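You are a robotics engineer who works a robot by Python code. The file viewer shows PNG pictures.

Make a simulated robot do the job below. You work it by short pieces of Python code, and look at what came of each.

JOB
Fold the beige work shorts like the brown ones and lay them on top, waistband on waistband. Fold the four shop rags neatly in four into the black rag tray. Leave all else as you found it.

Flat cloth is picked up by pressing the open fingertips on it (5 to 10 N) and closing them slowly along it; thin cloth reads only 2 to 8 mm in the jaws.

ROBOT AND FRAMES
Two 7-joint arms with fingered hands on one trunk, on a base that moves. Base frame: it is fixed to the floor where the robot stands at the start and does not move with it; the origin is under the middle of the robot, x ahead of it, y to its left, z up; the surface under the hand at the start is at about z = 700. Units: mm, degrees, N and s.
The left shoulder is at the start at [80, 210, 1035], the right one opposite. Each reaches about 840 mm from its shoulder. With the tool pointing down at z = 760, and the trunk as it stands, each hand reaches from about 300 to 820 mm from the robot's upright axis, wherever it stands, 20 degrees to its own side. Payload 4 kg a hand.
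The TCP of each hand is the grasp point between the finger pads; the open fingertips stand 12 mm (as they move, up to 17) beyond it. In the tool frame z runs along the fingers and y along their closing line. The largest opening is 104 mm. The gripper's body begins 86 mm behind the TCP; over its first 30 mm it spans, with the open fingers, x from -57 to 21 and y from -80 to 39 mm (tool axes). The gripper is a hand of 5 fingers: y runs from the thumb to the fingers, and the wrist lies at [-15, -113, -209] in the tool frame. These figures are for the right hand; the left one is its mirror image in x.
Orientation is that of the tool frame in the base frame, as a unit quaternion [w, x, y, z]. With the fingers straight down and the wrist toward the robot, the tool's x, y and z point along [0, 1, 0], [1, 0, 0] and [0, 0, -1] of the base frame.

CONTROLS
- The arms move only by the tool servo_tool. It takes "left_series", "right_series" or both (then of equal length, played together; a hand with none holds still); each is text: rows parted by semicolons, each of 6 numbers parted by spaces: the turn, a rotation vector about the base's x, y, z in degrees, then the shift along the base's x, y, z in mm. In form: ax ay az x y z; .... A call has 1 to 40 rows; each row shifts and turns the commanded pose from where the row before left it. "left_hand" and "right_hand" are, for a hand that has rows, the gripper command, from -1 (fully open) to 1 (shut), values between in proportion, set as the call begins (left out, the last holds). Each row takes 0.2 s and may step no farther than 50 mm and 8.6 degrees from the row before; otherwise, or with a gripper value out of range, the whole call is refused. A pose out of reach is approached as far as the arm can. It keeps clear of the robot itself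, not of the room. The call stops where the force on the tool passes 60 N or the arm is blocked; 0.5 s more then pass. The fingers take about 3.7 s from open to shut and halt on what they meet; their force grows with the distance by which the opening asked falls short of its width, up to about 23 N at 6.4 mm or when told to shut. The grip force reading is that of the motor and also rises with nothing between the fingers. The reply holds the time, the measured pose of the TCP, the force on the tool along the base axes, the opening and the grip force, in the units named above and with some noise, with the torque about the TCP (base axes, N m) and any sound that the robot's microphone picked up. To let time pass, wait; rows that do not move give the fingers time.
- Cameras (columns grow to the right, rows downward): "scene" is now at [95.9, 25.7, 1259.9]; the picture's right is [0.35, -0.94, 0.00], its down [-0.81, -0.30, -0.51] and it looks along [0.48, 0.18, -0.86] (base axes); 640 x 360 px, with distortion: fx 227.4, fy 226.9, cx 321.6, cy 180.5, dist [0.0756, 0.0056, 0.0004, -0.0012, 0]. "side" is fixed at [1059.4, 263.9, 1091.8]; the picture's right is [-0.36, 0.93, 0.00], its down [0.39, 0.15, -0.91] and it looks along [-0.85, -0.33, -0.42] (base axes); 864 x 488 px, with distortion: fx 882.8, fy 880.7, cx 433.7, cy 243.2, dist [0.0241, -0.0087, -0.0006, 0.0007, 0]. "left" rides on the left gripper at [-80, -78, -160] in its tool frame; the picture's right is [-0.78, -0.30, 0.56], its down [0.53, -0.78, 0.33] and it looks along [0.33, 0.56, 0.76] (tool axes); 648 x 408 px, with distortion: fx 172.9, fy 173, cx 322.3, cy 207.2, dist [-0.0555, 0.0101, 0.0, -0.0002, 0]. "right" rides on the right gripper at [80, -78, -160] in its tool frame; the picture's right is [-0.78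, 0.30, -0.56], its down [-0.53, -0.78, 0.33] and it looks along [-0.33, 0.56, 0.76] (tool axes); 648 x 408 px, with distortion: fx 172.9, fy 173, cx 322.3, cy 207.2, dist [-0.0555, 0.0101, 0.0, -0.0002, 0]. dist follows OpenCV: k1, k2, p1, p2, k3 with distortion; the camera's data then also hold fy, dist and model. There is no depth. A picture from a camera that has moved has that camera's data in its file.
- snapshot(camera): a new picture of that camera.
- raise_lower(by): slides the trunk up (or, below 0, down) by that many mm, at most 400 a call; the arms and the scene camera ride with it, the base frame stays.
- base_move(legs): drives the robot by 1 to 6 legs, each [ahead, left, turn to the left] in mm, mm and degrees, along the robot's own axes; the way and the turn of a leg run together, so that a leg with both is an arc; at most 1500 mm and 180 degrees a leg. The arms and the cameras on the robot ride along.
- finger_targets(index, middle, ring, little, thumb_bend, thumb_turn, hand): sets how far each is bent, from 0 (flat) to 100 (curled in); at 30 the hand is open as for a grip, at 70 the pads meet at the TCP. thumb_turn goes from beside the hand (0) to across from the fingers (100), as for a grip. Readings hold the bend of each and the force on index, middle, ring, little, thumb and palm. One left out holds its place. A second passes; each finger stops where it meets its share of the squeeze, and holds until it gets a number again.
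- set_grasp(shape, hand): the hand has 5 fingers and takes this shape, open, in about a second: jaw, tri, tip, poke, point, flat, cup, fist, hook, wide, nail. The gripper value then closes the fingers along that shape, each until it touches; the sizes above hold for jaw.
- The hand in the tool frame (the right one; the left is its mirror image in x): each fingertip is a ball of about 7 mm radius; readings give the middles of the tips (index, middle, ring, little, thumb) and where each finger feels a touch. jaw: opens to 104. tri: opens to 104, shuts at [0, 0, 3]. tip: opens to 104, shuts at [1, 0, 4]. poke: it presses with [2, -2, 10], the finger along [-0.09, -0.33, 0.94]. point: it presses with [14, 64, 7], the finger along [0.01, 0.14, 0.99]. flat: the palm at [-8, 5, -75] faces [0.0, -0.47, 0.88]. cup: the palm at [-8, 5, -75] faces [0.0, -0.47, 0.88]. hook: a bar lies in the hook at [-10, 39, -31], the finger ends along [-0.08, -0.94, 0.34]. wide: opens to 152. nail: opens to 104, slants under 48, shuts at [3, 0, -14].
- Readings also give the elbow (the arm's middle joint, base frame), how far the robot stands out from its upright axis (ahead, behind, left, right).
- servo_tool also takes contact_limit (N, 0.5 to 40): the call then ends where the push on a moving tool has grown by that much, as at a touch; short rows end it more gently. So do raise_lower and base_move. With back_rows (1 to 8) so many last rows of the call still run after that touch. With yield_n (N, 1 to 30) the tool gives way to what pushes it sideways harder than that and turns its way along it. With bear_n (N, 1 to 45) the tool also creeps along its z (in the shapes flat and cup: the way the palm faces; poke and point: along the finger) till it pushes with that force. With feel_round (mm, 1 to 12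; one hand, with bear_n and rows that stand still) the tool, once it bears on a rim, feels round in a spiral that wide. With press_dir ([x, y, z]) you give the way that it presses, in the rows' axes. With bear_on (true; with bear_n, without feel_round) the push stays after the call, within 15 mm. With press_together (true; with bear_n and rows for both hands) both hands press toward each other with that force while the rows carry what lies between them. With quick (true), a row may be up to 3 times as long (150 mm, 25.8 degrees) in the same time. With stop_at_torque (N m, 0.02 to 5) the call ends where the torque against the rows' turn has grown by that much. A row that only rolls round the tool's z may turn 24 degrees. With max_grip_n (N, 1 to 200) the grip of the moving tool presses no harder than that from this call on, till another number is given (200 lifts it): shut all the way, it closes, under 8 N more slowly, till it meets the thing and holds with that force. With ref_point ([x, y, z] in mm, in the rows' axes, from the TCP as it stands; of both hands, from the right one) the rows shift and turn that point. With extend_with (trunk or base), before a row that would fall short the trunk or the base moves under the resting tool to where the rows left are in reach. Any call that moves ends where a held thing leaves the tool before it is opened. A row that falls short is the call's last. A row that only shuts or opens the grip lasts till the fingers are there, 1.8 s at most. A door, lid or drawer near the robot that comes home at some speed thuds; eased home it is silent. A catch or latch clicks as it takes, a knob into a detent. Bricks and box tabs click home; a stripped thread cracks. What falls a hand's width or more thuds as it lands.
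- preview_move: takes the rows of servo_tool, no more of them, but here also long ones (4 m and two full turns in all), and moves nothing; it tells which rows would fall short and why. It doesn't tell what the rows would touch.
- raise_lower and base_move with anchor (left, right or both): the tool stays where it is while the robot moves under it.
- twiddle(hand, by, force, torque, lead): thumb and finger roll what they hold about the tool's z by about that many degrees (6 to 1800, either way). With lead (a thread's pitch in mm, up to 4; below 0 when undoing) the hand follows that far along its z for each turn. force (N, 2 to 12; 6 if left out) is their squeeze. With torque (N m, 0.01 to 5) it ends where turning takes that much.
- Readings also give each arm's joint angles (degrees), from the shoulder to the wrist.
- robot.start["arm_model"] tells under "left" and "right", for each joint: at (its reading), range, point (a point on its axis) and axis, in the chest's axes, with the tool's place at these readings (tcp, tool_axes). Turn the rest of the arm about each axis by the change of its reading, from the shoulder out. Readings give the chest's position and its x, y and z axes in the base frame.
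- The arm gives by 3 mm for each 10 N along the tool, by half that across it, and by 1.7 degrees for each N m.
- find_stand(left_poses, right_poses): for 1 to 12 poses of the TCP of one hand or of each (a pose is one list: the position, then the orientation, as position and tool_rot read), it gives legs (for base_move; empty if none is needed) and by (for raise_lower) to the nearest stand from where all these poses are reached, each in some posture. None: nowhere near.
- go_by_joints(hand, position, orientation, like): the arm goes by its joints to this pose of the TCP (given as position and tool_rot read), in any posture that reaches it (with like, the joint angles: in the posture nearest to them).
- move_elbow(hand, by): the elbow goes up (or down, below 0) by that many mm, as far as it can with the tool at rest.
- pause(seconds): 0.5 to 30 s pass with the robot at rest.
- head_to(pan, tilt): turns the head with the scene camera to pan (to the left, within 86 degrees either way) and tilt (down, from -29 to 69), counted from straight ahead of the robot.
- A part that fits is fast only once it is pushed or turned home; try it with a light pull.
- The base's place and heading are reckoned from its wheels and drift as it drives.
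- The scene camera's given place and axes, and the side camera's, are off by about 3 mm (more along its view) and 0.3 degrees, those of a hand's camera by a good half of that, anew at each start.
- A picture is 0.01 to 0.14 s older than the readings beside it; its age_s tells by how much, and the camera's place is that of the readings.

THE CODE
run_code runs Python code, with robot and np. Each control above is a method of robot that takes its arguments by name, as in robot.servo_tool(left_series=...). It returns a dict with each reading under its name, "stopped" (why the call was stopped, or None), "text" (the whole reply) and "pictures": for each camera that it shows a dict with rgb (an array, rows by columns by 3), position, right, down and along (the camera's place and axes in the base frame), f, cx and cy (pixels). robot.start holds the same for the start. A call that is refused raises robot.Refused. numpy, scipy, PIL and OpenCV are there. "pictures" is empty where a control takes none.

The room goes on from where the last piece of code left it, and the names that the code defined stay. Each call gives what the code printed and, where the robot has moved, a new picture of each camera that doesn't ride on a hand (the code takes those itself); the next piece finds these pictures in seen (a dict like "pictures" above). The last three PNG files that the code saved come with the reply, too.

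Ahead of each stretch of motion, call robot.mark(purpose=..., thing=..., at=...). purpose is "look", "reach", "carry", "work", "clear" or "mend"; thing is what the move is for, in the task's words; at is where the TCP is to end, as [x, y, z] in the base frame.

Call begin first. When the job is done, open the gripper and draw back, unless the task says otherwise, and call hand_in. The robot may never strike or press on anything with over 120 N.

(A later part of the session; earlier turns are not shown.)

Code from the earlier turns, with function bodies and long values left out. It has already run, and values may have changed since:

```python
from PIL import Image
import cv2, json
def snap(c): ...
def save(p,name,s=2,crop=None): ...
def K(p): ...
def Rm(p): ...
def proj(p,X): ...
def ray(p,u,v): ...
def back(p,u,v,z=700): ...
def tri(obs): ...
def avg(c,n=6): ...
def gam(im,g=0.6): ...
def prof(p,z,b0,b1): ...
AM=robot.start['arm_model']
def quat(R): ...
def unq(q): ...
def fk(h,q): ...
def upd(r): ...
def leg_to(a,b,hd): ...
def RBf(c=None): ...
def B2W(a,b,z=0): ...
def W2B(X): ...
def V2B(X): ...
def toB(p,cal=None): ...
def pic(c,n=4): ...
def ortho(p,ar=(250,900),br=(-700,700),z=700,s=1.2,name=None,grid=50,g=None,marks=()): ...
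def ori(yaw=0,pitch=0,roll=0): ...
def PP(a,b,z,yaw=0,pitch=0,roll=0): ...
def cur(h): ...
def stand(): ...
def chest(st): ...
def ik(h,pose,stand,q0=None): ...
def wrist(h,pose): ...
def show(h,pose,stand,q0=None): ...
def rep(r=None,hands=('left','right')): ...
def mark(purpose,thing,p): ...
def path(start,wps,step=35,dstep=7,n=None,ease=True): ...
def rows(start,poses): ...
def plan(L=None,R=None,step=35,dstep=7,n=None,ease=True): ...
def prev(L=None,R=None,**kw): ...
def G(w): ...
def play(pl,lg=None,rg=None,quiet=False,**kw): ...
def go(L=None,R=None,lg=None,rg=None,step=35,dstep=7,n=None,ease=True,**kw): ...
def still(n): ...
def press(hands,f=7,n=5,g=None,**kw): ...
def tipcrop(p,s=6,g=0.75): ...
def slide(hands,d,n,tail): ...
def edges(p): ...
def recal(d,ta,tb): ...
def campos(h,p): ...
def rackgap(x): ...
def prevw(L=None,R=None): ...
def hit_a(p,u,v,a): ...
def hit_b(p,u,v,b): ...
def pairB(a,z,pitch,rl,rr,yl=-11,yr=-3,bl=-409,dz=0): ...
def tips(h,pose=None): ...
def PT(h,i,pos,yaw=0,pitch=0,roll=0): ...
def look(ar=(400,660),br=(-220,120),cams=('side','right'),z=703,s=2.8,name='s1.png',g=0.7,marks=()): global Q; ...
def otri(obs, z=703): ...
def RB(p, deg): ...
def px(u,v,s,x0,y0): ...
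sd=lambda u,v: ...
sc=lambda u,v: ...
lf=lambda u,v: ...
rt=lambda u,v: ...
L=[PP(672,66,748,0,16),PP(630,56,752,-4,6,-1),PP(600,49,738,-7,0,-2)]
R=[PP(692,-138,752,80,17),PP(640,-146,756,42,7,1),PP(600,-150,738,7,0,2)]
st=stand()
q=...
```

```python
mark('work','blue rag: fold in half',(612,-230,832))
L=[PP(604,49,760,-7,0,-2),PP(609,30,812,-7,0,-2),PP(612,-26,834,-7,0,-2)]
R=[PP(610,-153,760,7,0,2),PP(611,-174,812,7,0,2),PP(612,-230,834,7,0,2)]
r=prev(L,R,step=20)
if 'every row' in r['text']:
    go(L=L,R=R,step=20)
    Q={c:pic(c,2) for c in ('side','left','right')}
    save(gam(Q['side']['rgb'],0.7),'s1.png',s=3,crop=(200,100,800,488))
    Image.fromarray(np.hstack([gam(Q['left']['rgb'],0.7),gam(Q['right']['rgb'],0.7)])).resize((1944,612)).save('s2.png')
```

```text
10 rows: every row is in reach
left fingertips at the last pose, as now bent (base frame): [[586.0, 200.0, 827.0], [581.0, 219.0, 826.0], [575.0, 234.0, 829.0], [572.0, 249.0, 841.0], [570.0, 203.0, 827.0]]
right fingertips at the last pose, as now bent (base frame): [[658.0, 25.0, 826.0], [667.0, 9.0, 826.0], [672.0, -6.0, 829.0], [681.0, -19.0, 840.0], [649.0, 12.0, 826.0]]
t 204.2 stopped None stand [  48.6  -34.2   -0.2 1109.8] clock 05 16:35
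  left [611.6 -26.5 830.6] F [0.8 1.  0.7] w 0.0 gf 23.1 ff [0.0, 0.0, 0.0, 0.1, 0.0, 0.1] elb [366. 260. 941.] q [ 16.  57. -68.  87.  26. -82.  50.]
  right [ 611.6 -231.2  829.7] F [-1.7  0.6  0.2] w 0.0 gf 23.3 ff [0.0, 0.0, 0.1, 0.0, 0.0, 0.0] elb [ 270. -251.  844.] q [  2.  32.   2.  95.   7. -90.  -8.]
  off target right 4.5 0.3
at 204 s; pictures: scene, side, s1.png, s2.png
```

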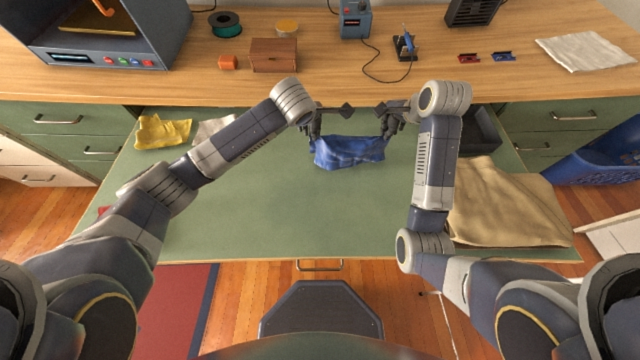

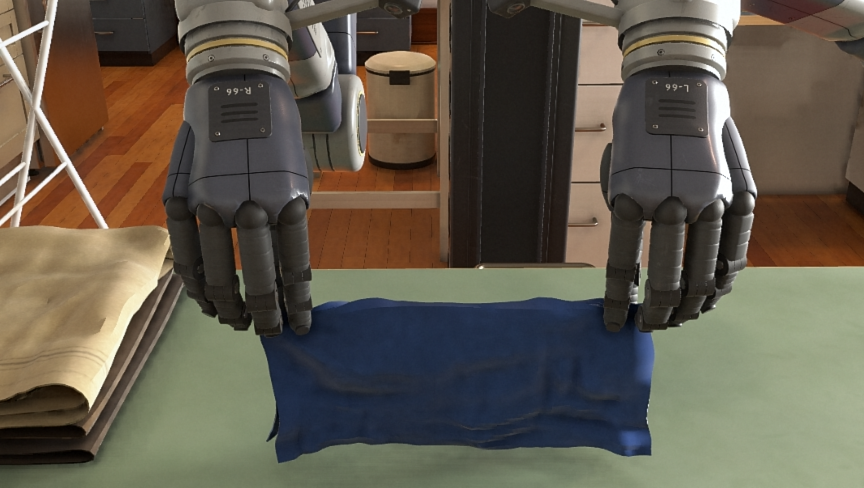

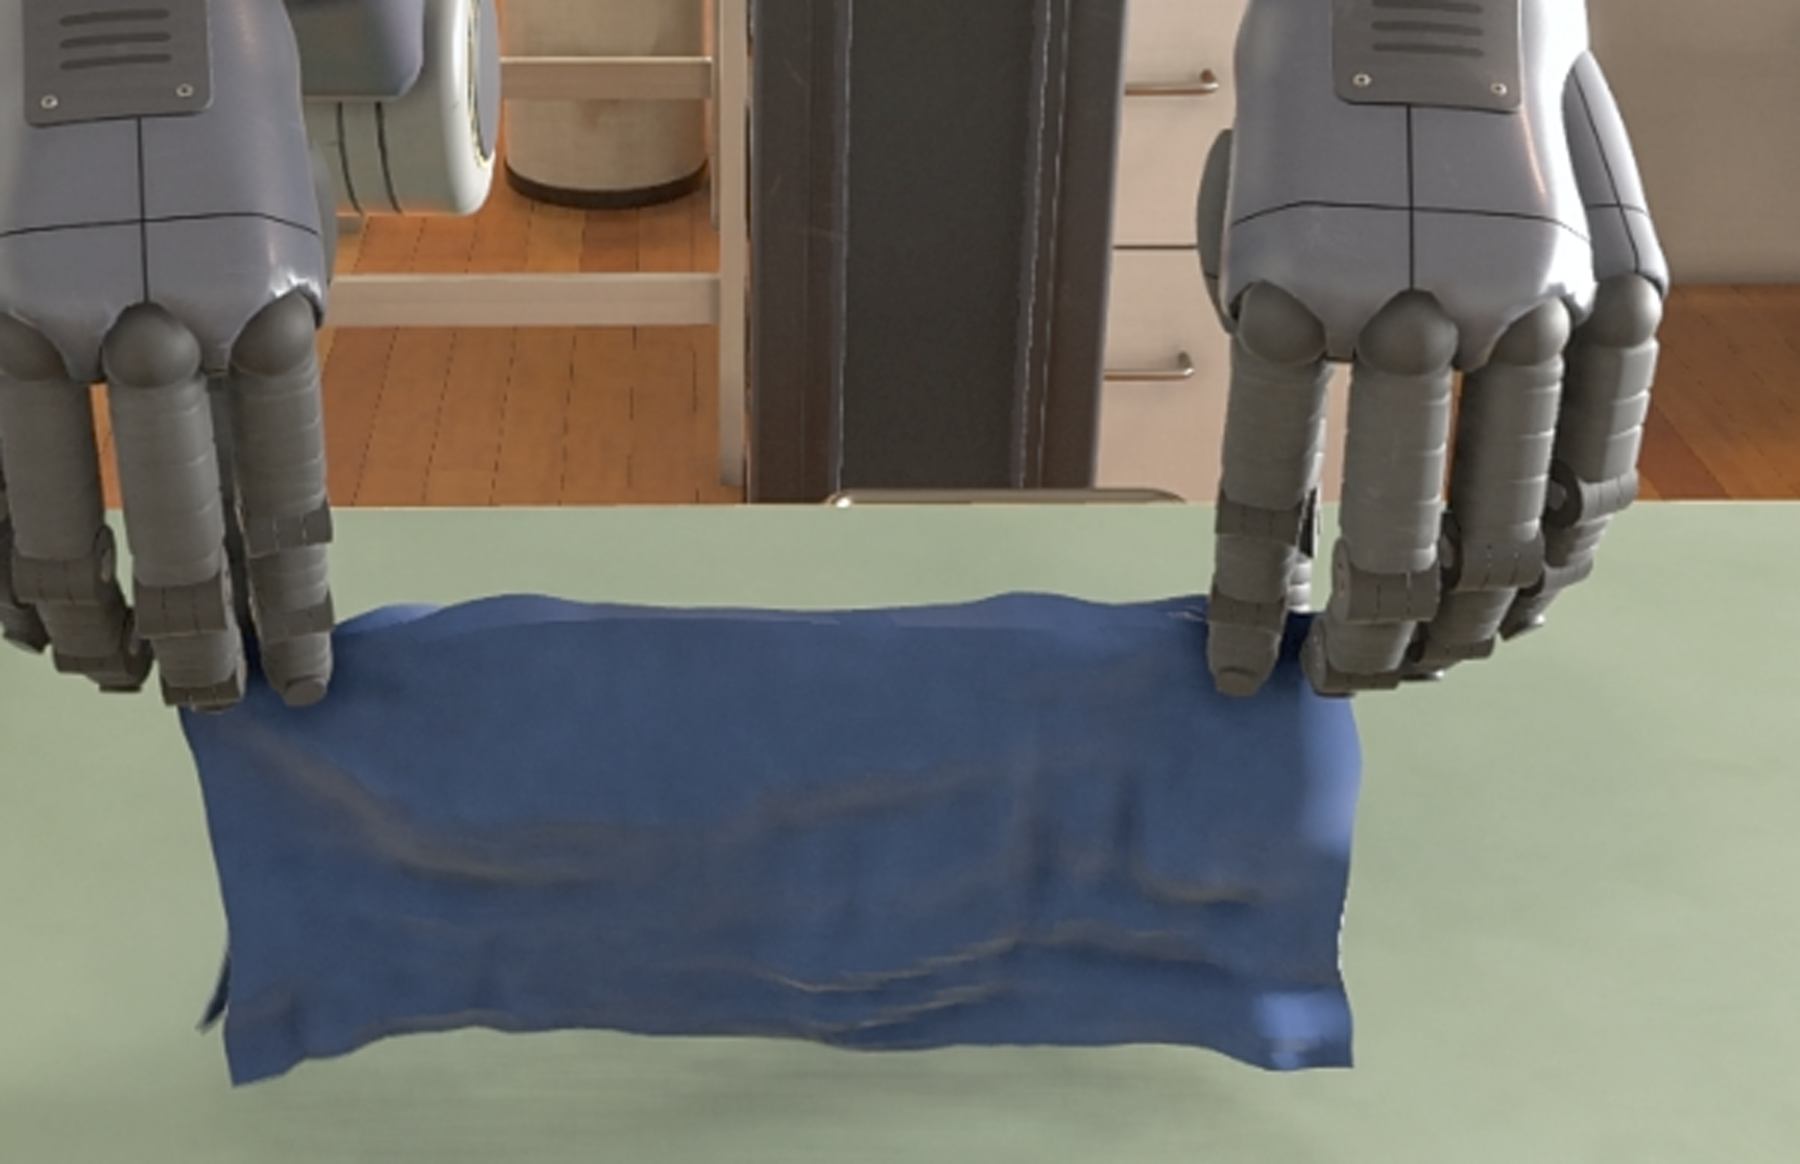

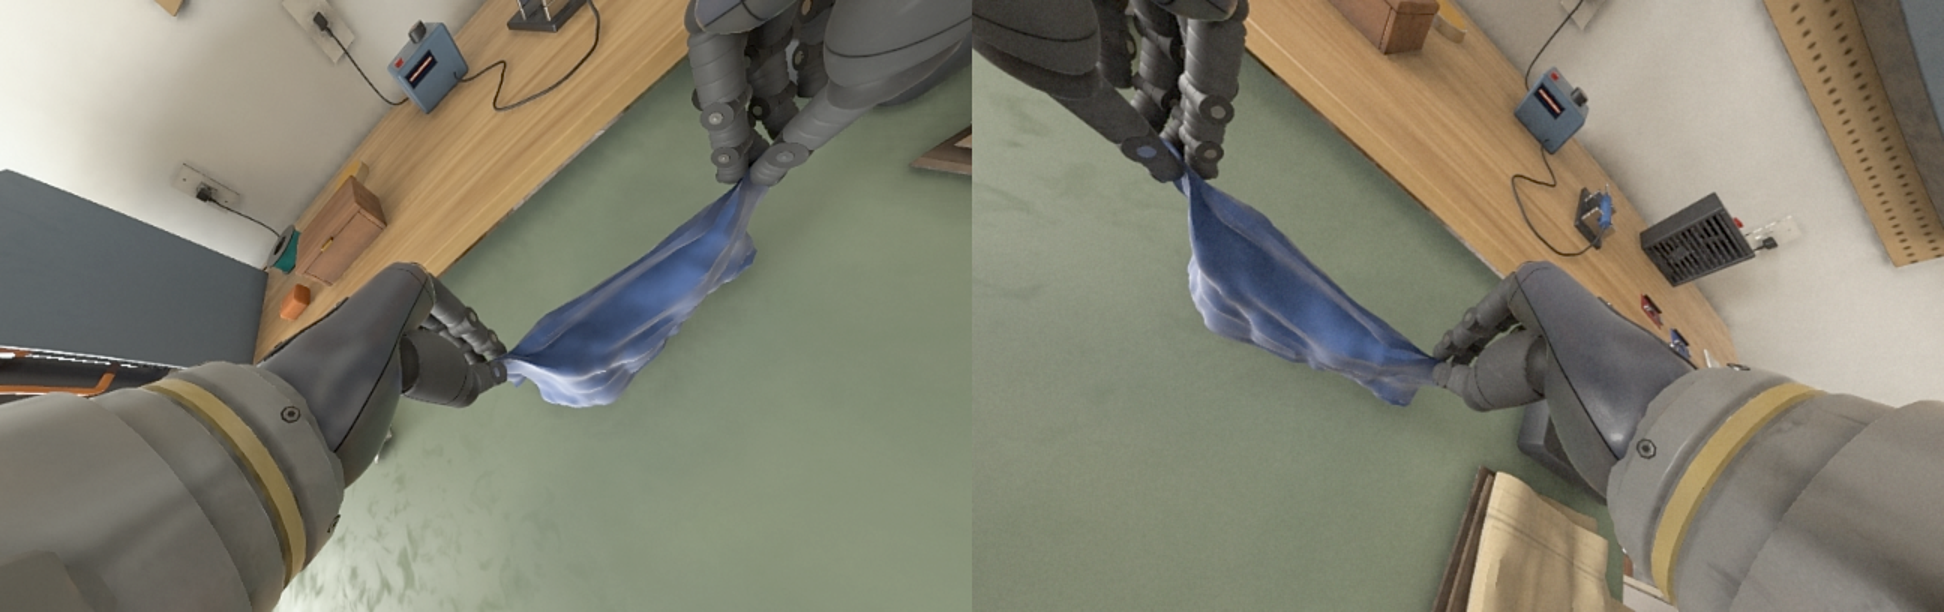

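```python
Q={c:pic(c,3) for c in ('side','left','right','scene')}
a=cv2.resize(gam(Q['left']['rgb'],0.7)[90:290,310:530],None,fx=4.4,fy=4.4,interpolation=cv2.INTER_CUBIC)
b=cv2.resize(gam(Q['right']['rgb'],0.7)[90:290,115:335],None,fx=4.4,fy=4.4,interpolation=cv2.INTER_CUBIC)
Image.fromarray(np.hstack([a,b])).save('s1.png')
save(gam(Q['scene']['rgb'],0.7),'s2.png',s=10,crop=(290,110,410,190))
```

```text
at 206 s; pictures: s1.png, s2.png
```

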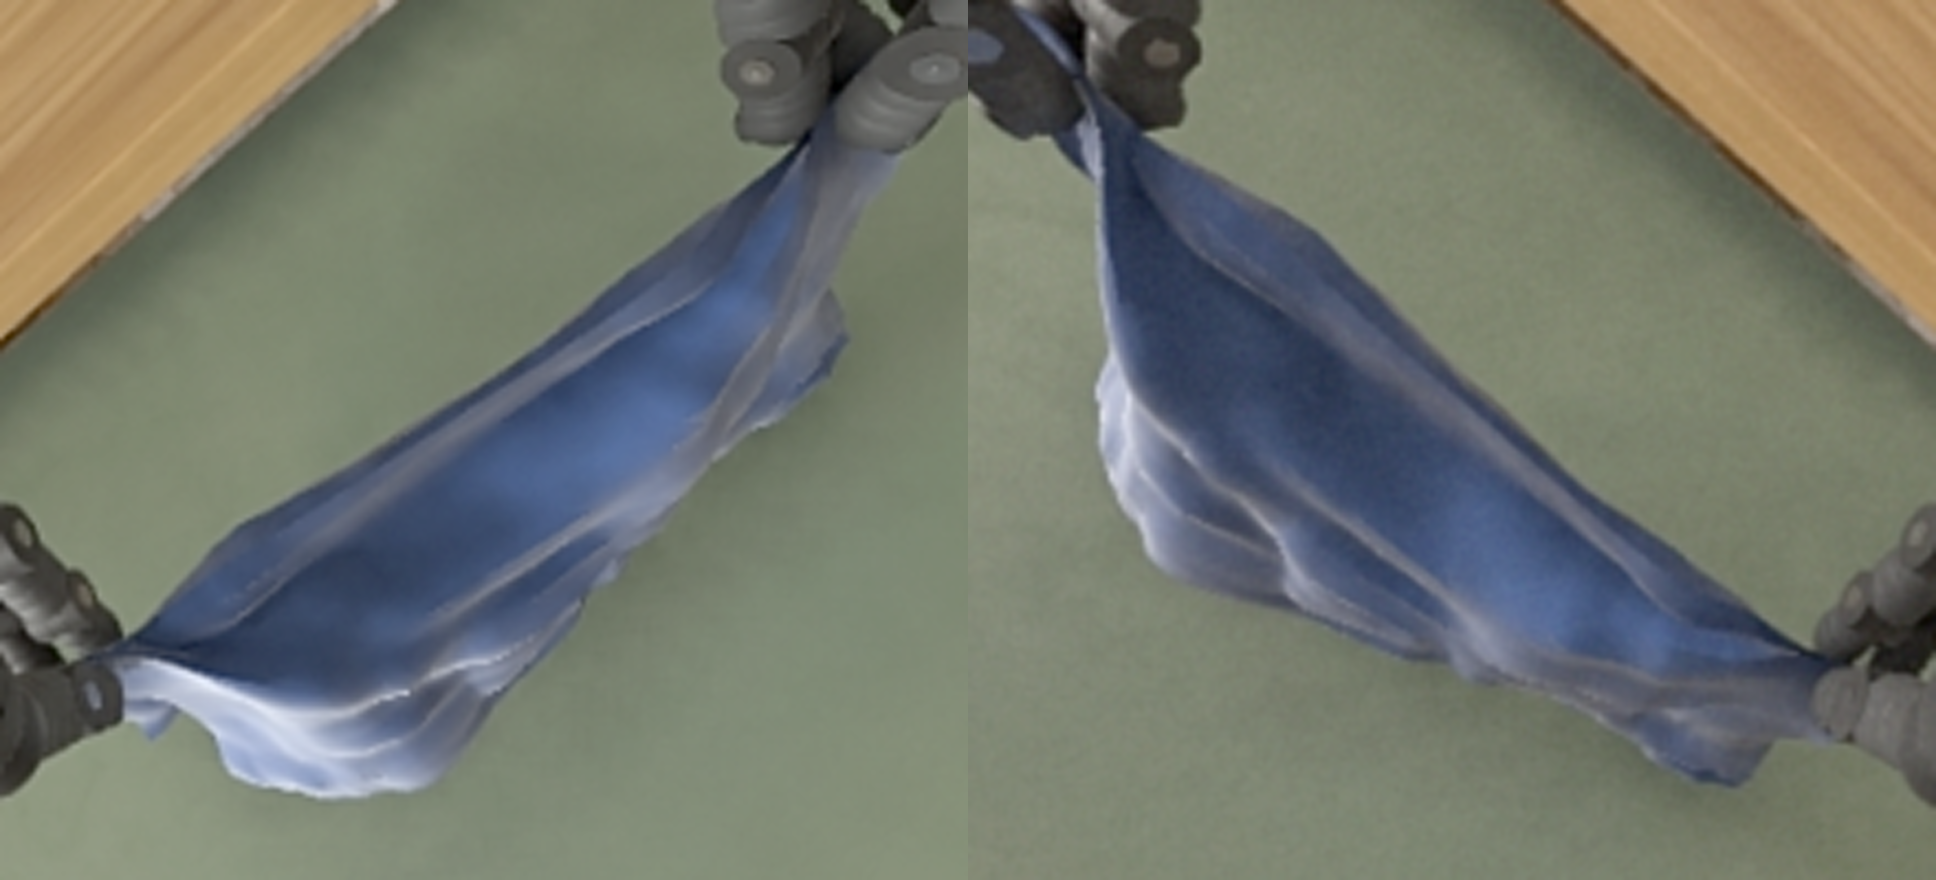

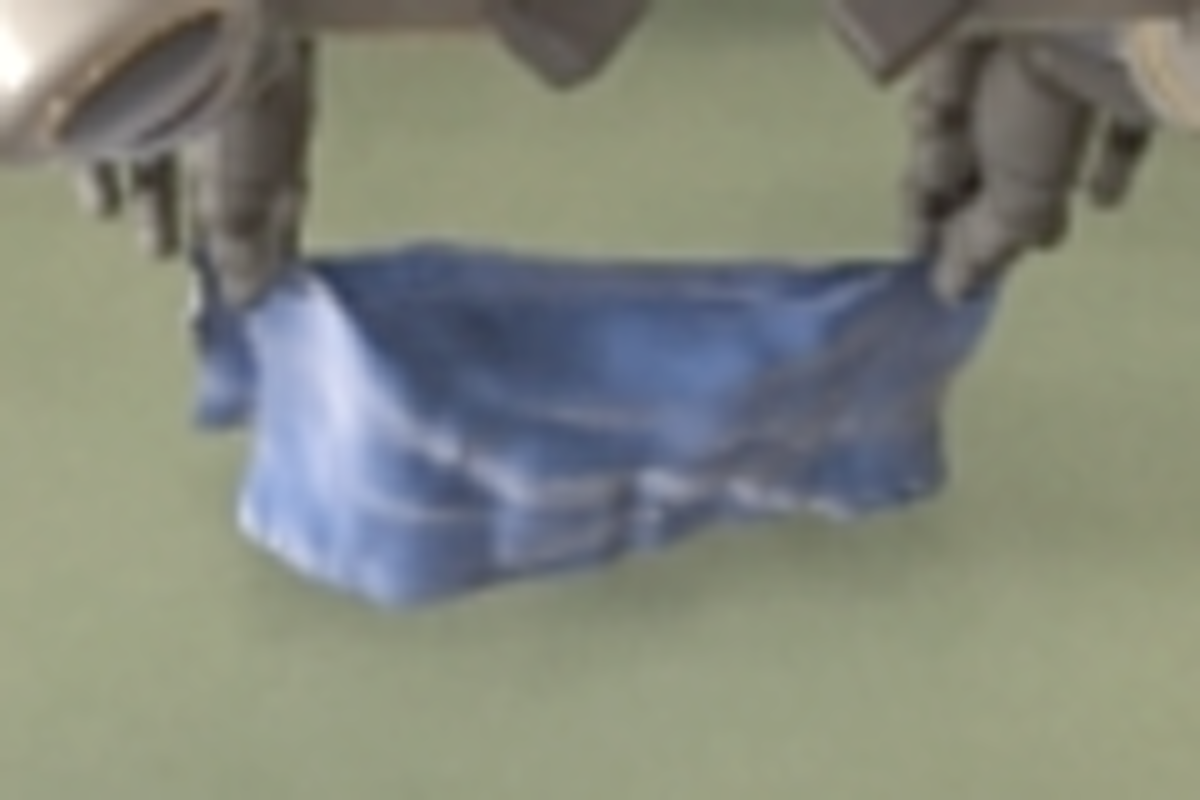

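```python
sc=lambda u,v:(Q['scene'],*px(u,v,10,290,110)); lf=lambda u,v:(Q['left'],*px(u,v,4.4,310,90)); rt=lambda u,v:(Q['right'],*px(u-968,v,4.4,115,90))
print('far-left',tri([(Q['side'],651,455),sc(200,425),lf(155,740)]))
print('near-right',tri([(Q['side'],266,442),sc(945,490),lf(848,340),rt(1770,750)]))
print('near-left',tri([sc(240,520),lf(222,765),rt(1100,400)]))
print('near bulge',tri([sc(400,603),lf(430,790),rt(1165,572)]))
print('far-right', hit_b(Q['side'],278,462,-245))
save(gam(Q['side']['rgb'],0.7),'s1.png',s=3,crop=(200,250,800,488))
```

```text
far-left (array([622.4,  -0.1, 728.4]), [array([ 1.6, -1.4]), array([0.3, 0.8]), array([-0.9, -1.4])])
near-right (array([ 604. , -250.6,  723.3]), [array([3.2, 1.6]), array([ 1.3, -0.9]), array([-3.9, -3.9]), array([-4.6,  4. ])])
near-left (array([595.2, -14.5, 713.4]), [array([0.7, 0.5]), array([2.6, 3.8]), array([ 3.7, -5.9])])
near bulge (array([558.4, -68.3, 718.1]), [array([1.1, 0.5]), array([-1.3,  0.7]), array([-0.2, -1.8])])
far-right [ 607.9 -245.   711.2]
at 206 s; pictures: s1.png
```

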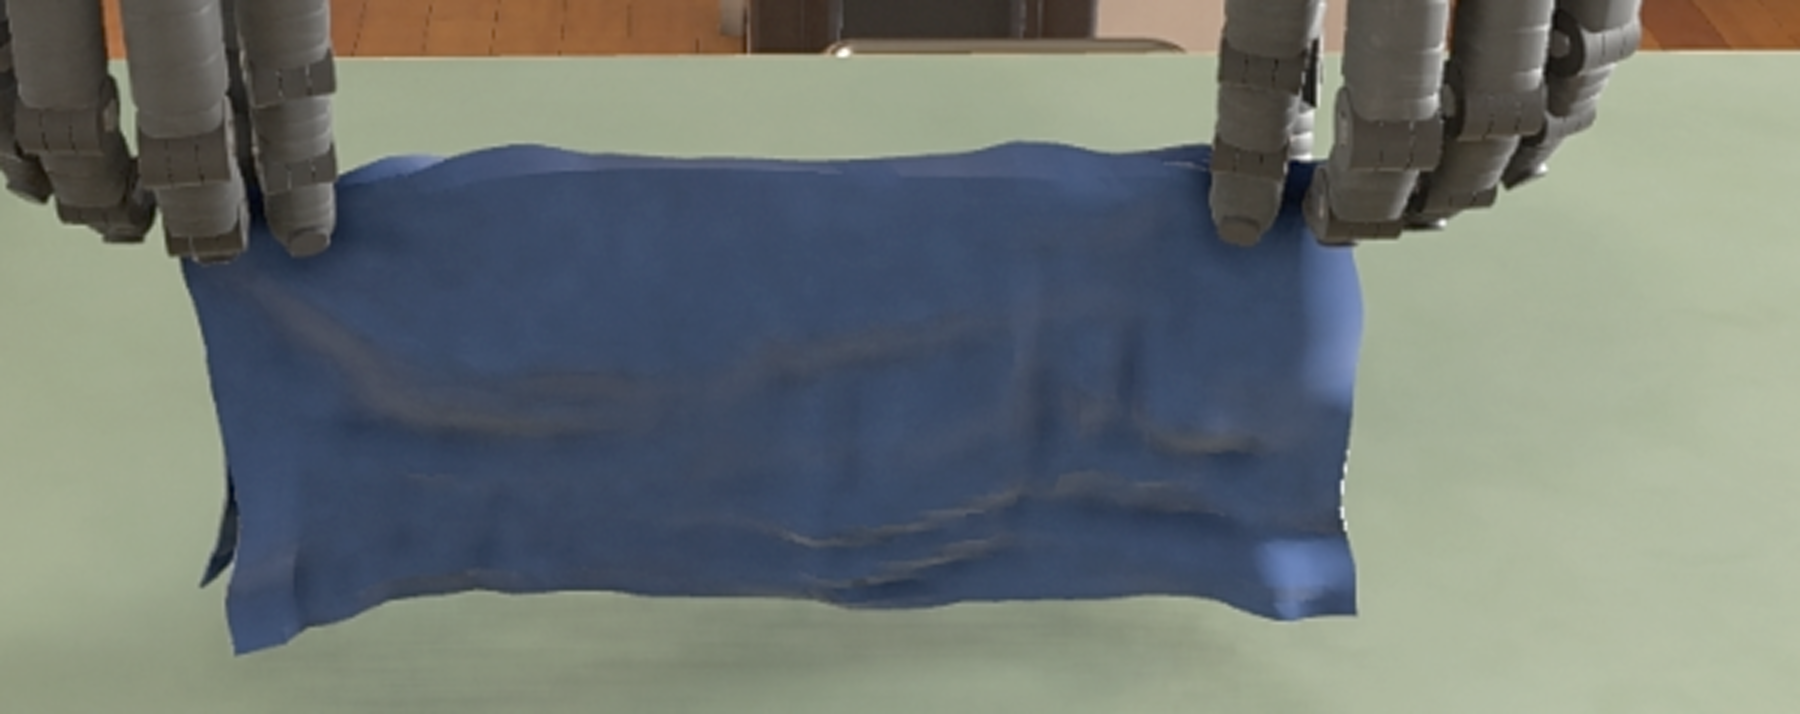

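```python
st=stand();q=None
for p in [PP(495,-130,716,-90),PP(520,-130,716,-90),PP(560,-130,716,-90),PP(580,-130,716,-90),PP(495,-130,716,-75),PP(530,-130,716,-75),PP(550,-130,716,-80)]:
    q=show('right',p,st,np.array([-30,40,8,60,-40,-100,100.]))
for a in (500,550):
    prevw(R=[PP(a-40,-231,720,7,22,2),PP(a-20,-180,760,-40,10),PP(a,-130,750,-90),PP(a,-130,714,-90),PP(a+10,-135,770,-90,5),PP(a+50,-200,850,-90,15),PP(718,-380,850,-90,25),PP(718,-560,725,-90,25)])
```

```text
right [ 495. -130.  716.] err 0.0 q [ -51.   32.   28.   72.  -52. -113.  102.] elb [ 211. -127.  847.] wr [480. -17. 925.] d 461
right [ 520. -130.  716.] err 0.0 q [ -42.   35.   18.   66.  -47. -113.  104.] elb [ 239. -137.  853.] wr [505. -17. 925.] d 480
right [ 560. -130.  716.] err 0.0 q [ -33.   41.    9.   55.  -42. -110.  107.] elb [ 277. -142.  872.] wr [545. -17. 925.] d 512
right [ 580. -130.  716.] err 0.0 q [ -32.   45.    9.   49.  -42. -108.  108.] elb [ 293. -139.  884.] wr [565. -17. 925.] d 529
right [ 495. -130.  716.] err 0.0 q [ -37.   25.    4.   80.  -40. -112.   95.] elb [ 212. -179.  830.] wr [451. -24. 925.] d 435
right [ 530. -130.  716.] err 0.0 q [ -35.   30.    5.   72.  -41. -109.   94.] elb [ 235. -167.  841.] wr [486. -24. 925.] d 462
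right [ 550. -130.  716.] err 0.0 q [ -34.   36.    7.   64.  -41. -108.   98.] elb [ 256. -156.  854.] wr [516. -21. 925.] d 487
right hand would fall short: row 3, 5, 6, 7, 8 (row 3: the arm would meet the other arm; short by 4.0 mm and 4.0 degrees; another posture of the arm reaches the last pose; with extend_with the robot looks for a place from which the rows are in reach)
right hand would fall short: row 3, 4, 5, 6, 7 (row 3: the arm would meet the other arm; short by 18.0 mm and 16.0 degrees; another posture of the arm reaches the last pose; with extend_with the robot looks for a place from which the rows are in reach)
at 206 s; pictures: scene, side
```

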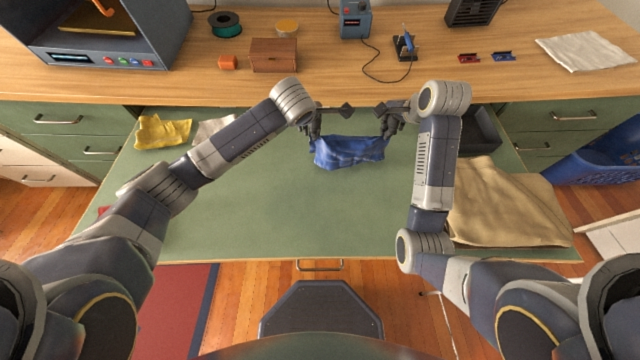

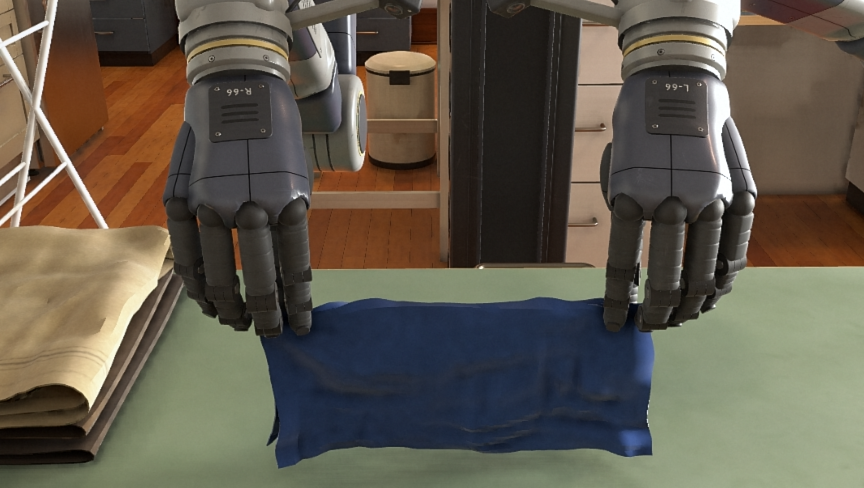

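```python
W=[(672,838,0),(655,814,3),(590,758,14),(540,725,20),(520,718,20)]
L=[PP(a,-22,z,-5,p,-2) for a,z,p in W];R=[PP(a,-234,z,5,p,2) for a,z,p in W]
r=prev(L,R,step=16)
if 'every row' in r['text']:
    mark('work','blue rag: fold in half',(520,-234,718))
    go(L=L,R=R,step=16)
    look(ar=(430,700),br=(-290,40),cams=('left','right'),s=2.9)
    Q['side']=pic('side');save(gam(Q['side']['rgb'],0.7),'s2.png',s=3,crop=(200,250,800,488))
```

```text
19 rows: every row is in reach
left fingertips at the last pose, as now bent (base frame): [[502.0, 171.0, 715.0], [495.0, 189.0, 715.0], [487.0, 203.0, 717.0], [480.0, 217.0, 729.0], [487.0, 173.0, 710.0]]
right fingertips at the last pose, as now bent (base frame): [[576.0, -12.0, 715.0], [584.0, -27.0, 715.0], [588.0, -44.0, 718.0], [592.0, -59.0, 730.0], [568.0, -24.0, 710.0]]
t 209.8 stopped None stand [  48.5  -34.1   -0.2 1109.7] clock 05 16:37
  left [520.1 -22.3 718.5] F [ 1.8 -0.8  1.3] w 0.0 gf 22.7 ff [0.1, 0.0, 0.1, 0.1, 0.0, 0.0] elb [221. 282. 843.] q [  43.   26. -104.  100.  -26.  -66.   70.]
  right [ 520.1 -233.3  718.6] F [-0.7  1.   3.1] w 0.0 gf 22.8 ff [0.0, 0.0, 0.0, 0.0, 0.0, 0.0] elb [  47. -242.  820.] q [  2. -12.   2. 109.  11. -40. -12.]
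at 210 s; pictures: scene, side, s1.png, s2.png
```

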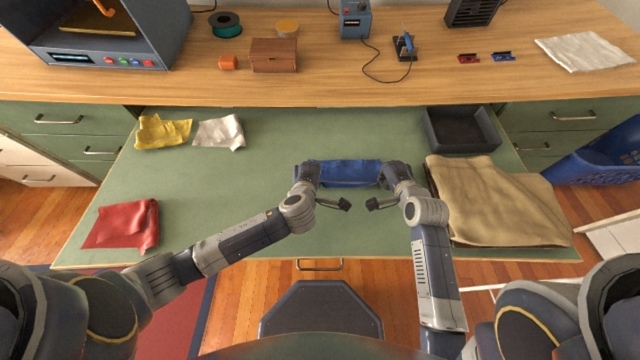

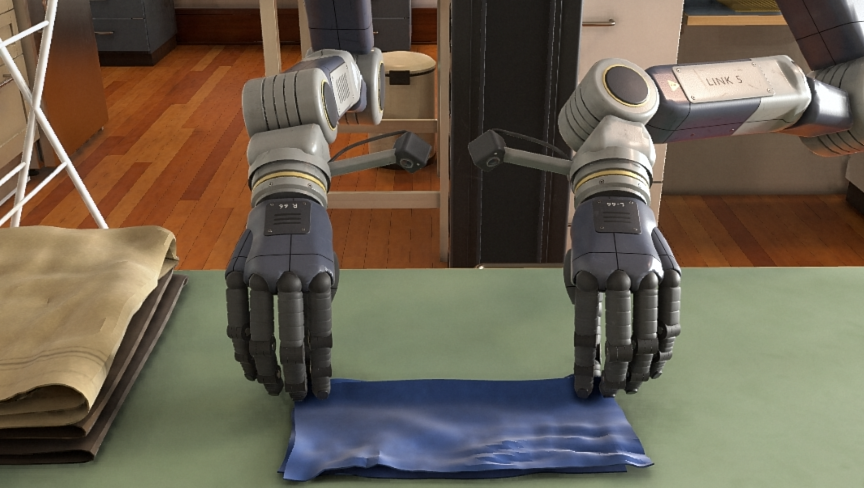

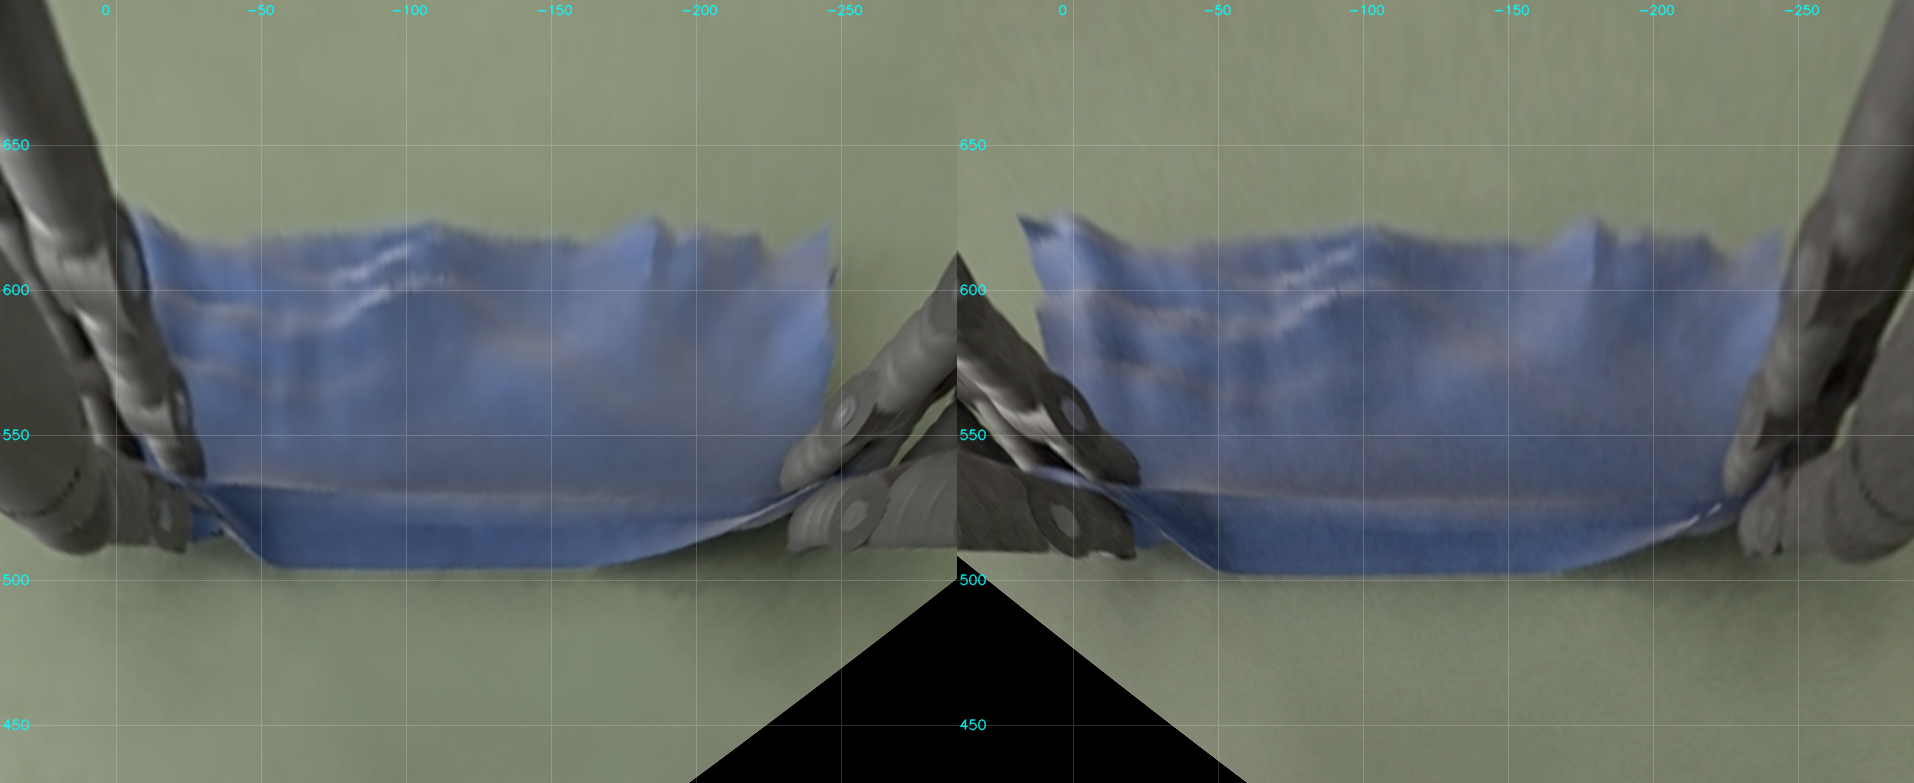

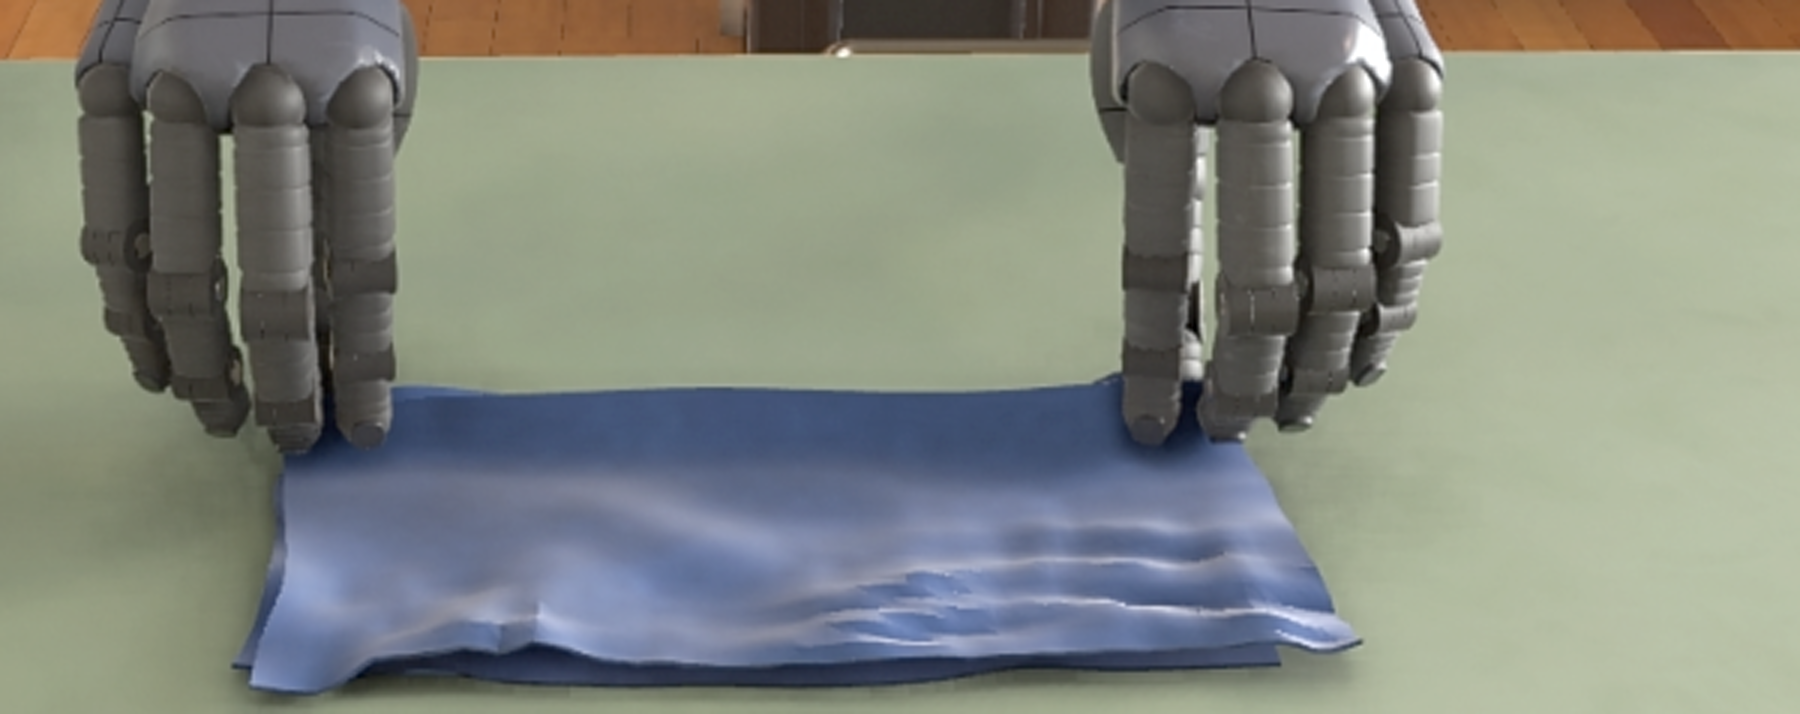

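```python
mark('clear','blue rag: let go of the fold',(526,-234,725))
go(L=[PP(526,-22,725,-5,20,-2)],R=[PP(526,-234,725,5,20,2)],lg=G(44),rg=G(58),n=5,ease=False,quiet=True)
L=[PP(508,-15,755,-5,16,-1),PP(470,120,790,0,8),PP(400,400,785,0,0),PP(364,560,760,0,0)]
R=[PP(510,-232,752,3,17,2),PP(520,-215,768,-15,10),PP(550,-160,765,-60,3),PP(560,-124,745,-90,0)]
r=prev(L,R,step=35)
if 'every row' in r['text']:
    mark('reach','blue rag: middle of the doubled strip',(560,-124,714))
    go(L=L,R=R,step=35)
    look(ar=(430,700),br=(-290,40),cams=('side','right'),s=2.9)
    Q['left']=pic('left');Q['scene']=pic('scene')
    Image.fromarray(np.hstack([ortho(Q[c],ar=(280,520),br=(360,640),z=703,s=3.3,g=0.7) for c in ('scene','left')])).save('s2.png')
```

```text
21 rows: every row is in reach
left fingertips at the last pose, as now bent (base frame): [[160.0, 661.0, 756.0], [154.0, 677.0, 756.0], [148.0, 691.0, 760.0], [145.0, 706.0, 772.0], [103.0, 644.0, 757.0]]
right fingertips at the last pose, as now bent (base frame): [[590.0, 66.0, 740.0], [574.0, 59.0, 740.0], [560.0, 52.0, 744.0], [545.0, 45.0, 756.0], [555.0, 133.0, 741.0]]
t 216.0 stopped None stand [  48.5  -34.1   -0.2 1110.6] clock 05 16:40
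  left [363.7 560.  760. ] F [0.7 0.1 2.7] w 44.7 gf 0.0 ff [0.0, 0.0, 0.0, 0.1, 0.0, 0.0] elb [  33.  456. 1144.] q [ 107.   94. -126.   79.  145.  -30.  -66.]
  right [ 559.3 -123.1  744. ] F [-0.6 -2.   1.1] w 58.6 gf 0.1 ff [0.1, 0.0, 0.0, 0.0, 0.0, 0.0] elb [ 283. -140.  875.] q [ -34.   42.    7.   60.  -42. -115.  105.]
at 216 s; pictures: scene, side, s1.png, s2.png
```

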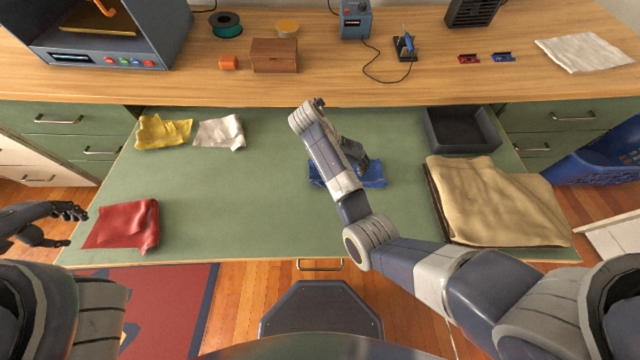

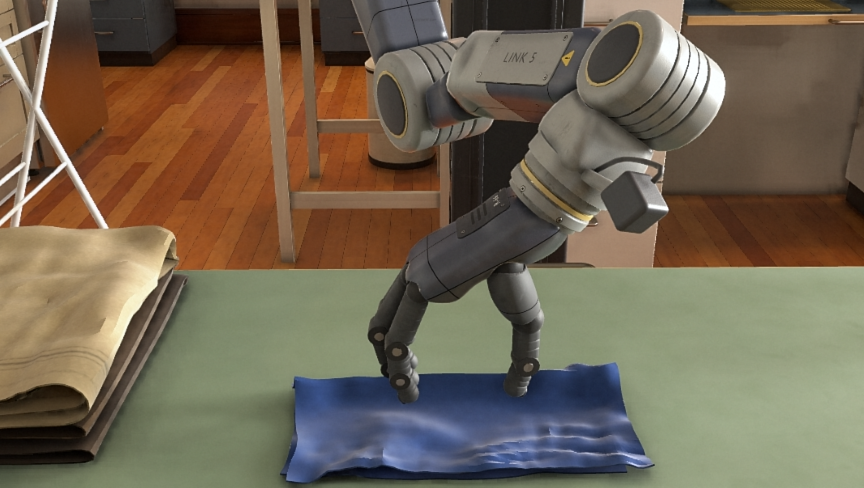

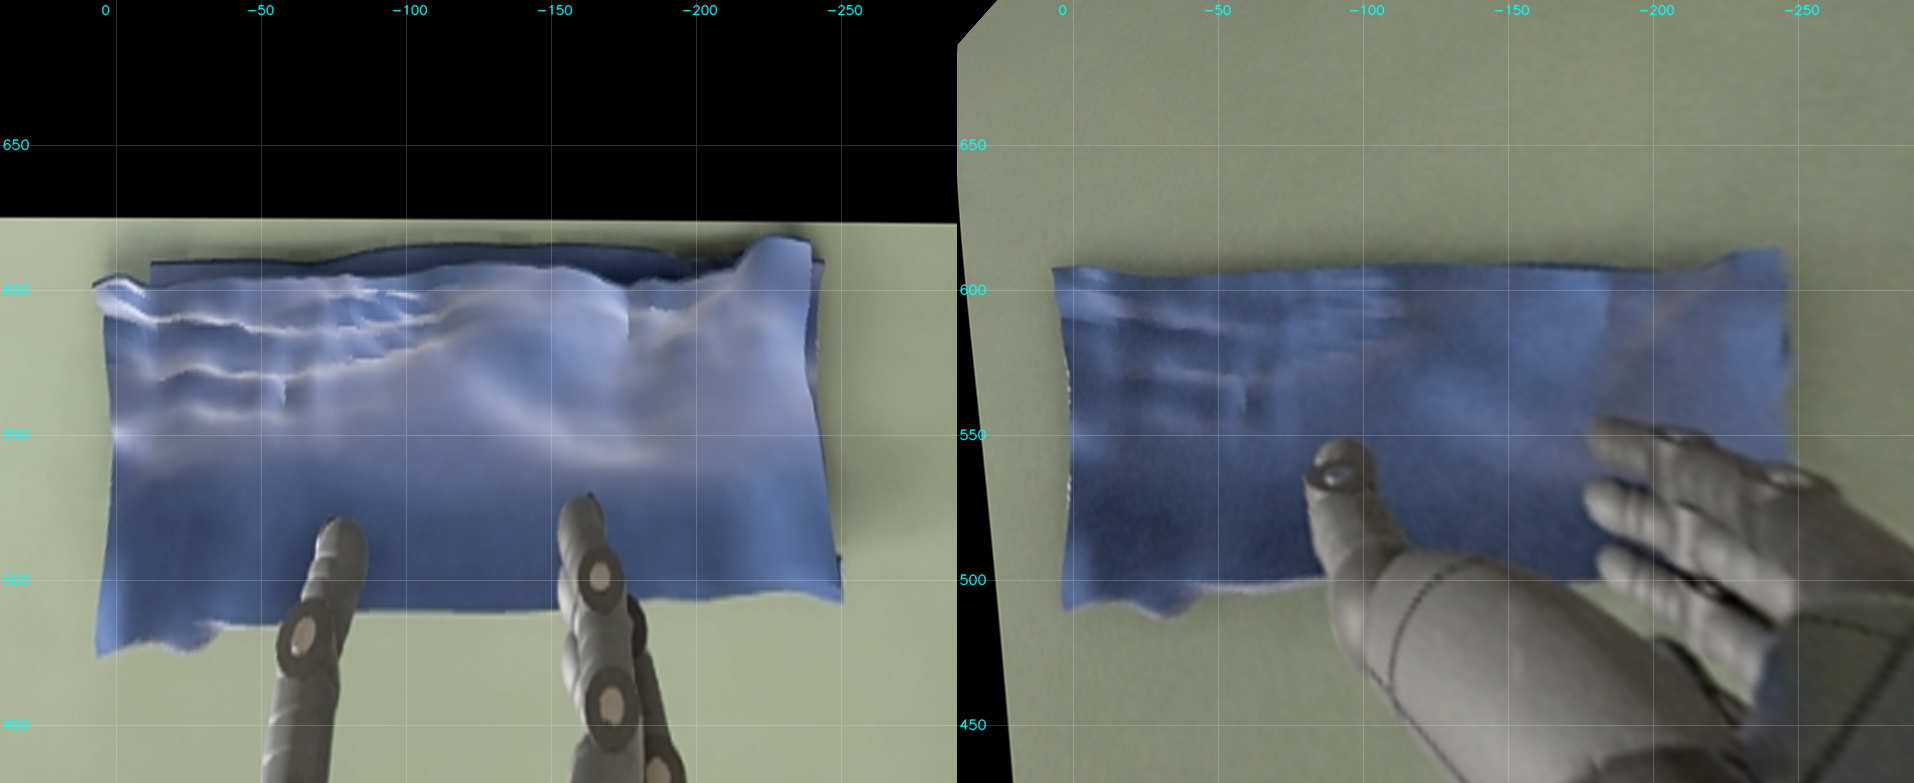

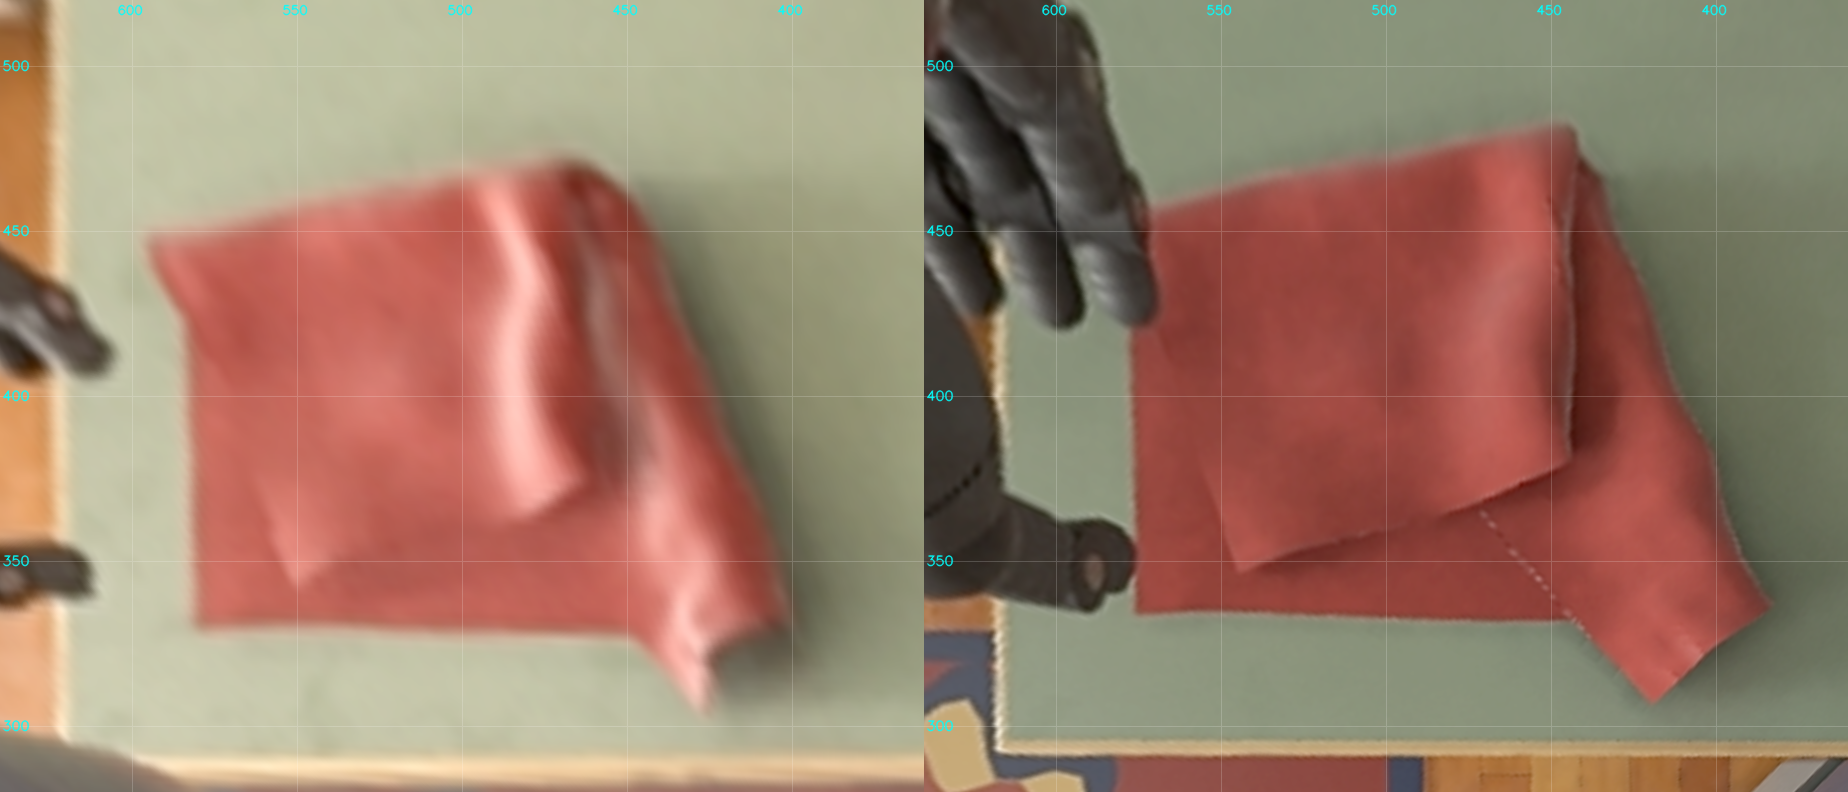

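```python
QR={'left':Q['left'],'scene':Q['scene']}
go(R=[PP(552,-123,716,-90,0)],n=4)
press(['right'],8,3)
print(tips('right'))
press(['right'],8,3,g=1)
look(ar=(430,700),br=(-290,40),cams=('side','right'),s=2.9)
R=[PP(556,-126,765,-89,4),PP(585,-160,828,-85,10),PP(680,-300,838,-80,11),PP(703,-385,822,-80,11),PP(712,-480,778,-80,11),PP(718,-556,724,-80,11)]
prev(R=R,step=25);
```

```text
t 217.8 stopped None stand [  48.5  -34.1   -0.2 1110.6] clock 05 16:41
  right [ 551.9 -123.7  716.2] F [-0.4 -0.5  1.7] w 58.6 gf 0.1 ff [0.1, 0.1, 0.0, 0.0, 0.1, 0.0] elb [ 272. -145.  866.] q [ -34.   39.    8.   59.  -40. -112.  107.]
t 218.8 stopped None stand [  48.5  -34.1   -0.2 1110.6] clock 05 16:41
  right [ 552.  -123.9  712.9] F [ 0.1 -0.5  5.3] w 58.6 gf 0.2 ff [0.1, 0.0, 0.1, 0.1, 0.0, 0.0] elb [ 272. -145.  866.] q [ -34.   39.    8.   58.  -40. -112.  108.]
[[ 558.3 -160.   708.7]
 [ 540.9 -160.8  708.6]
 [ 525.6 -160.6  713.6]
 [ 508.9 -162.   724.9]
 [ 551.1  -86.9  709.5]]
t 222.1 stopped None stand [  48.5  -34.1   -0.2 1110.6] clock 05 16:42
  right [ 553.  -122.7  713.5] F [-1.4 -0.2  7.8] w 0.0 gf 22.8 ff [0.0, 0.1, 0.1, 0.0, 0.0, 0.0] elb [ 273. -145.  866.] q [ -34.   39.    8.   58.  -40. -112.  108.]
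27 rows: every row is in reach
right fingertips at the last pose, as now bent (base frame): [[888.0, -243.0, 718.0], [873.0, -253.0, 715.0], [857.0, -259.0, 715.0], [843.0, -270.0, 726.0], [874.0, -235.0, 716.0]]
at 222 s; pictures: scene, side, s1.png
```

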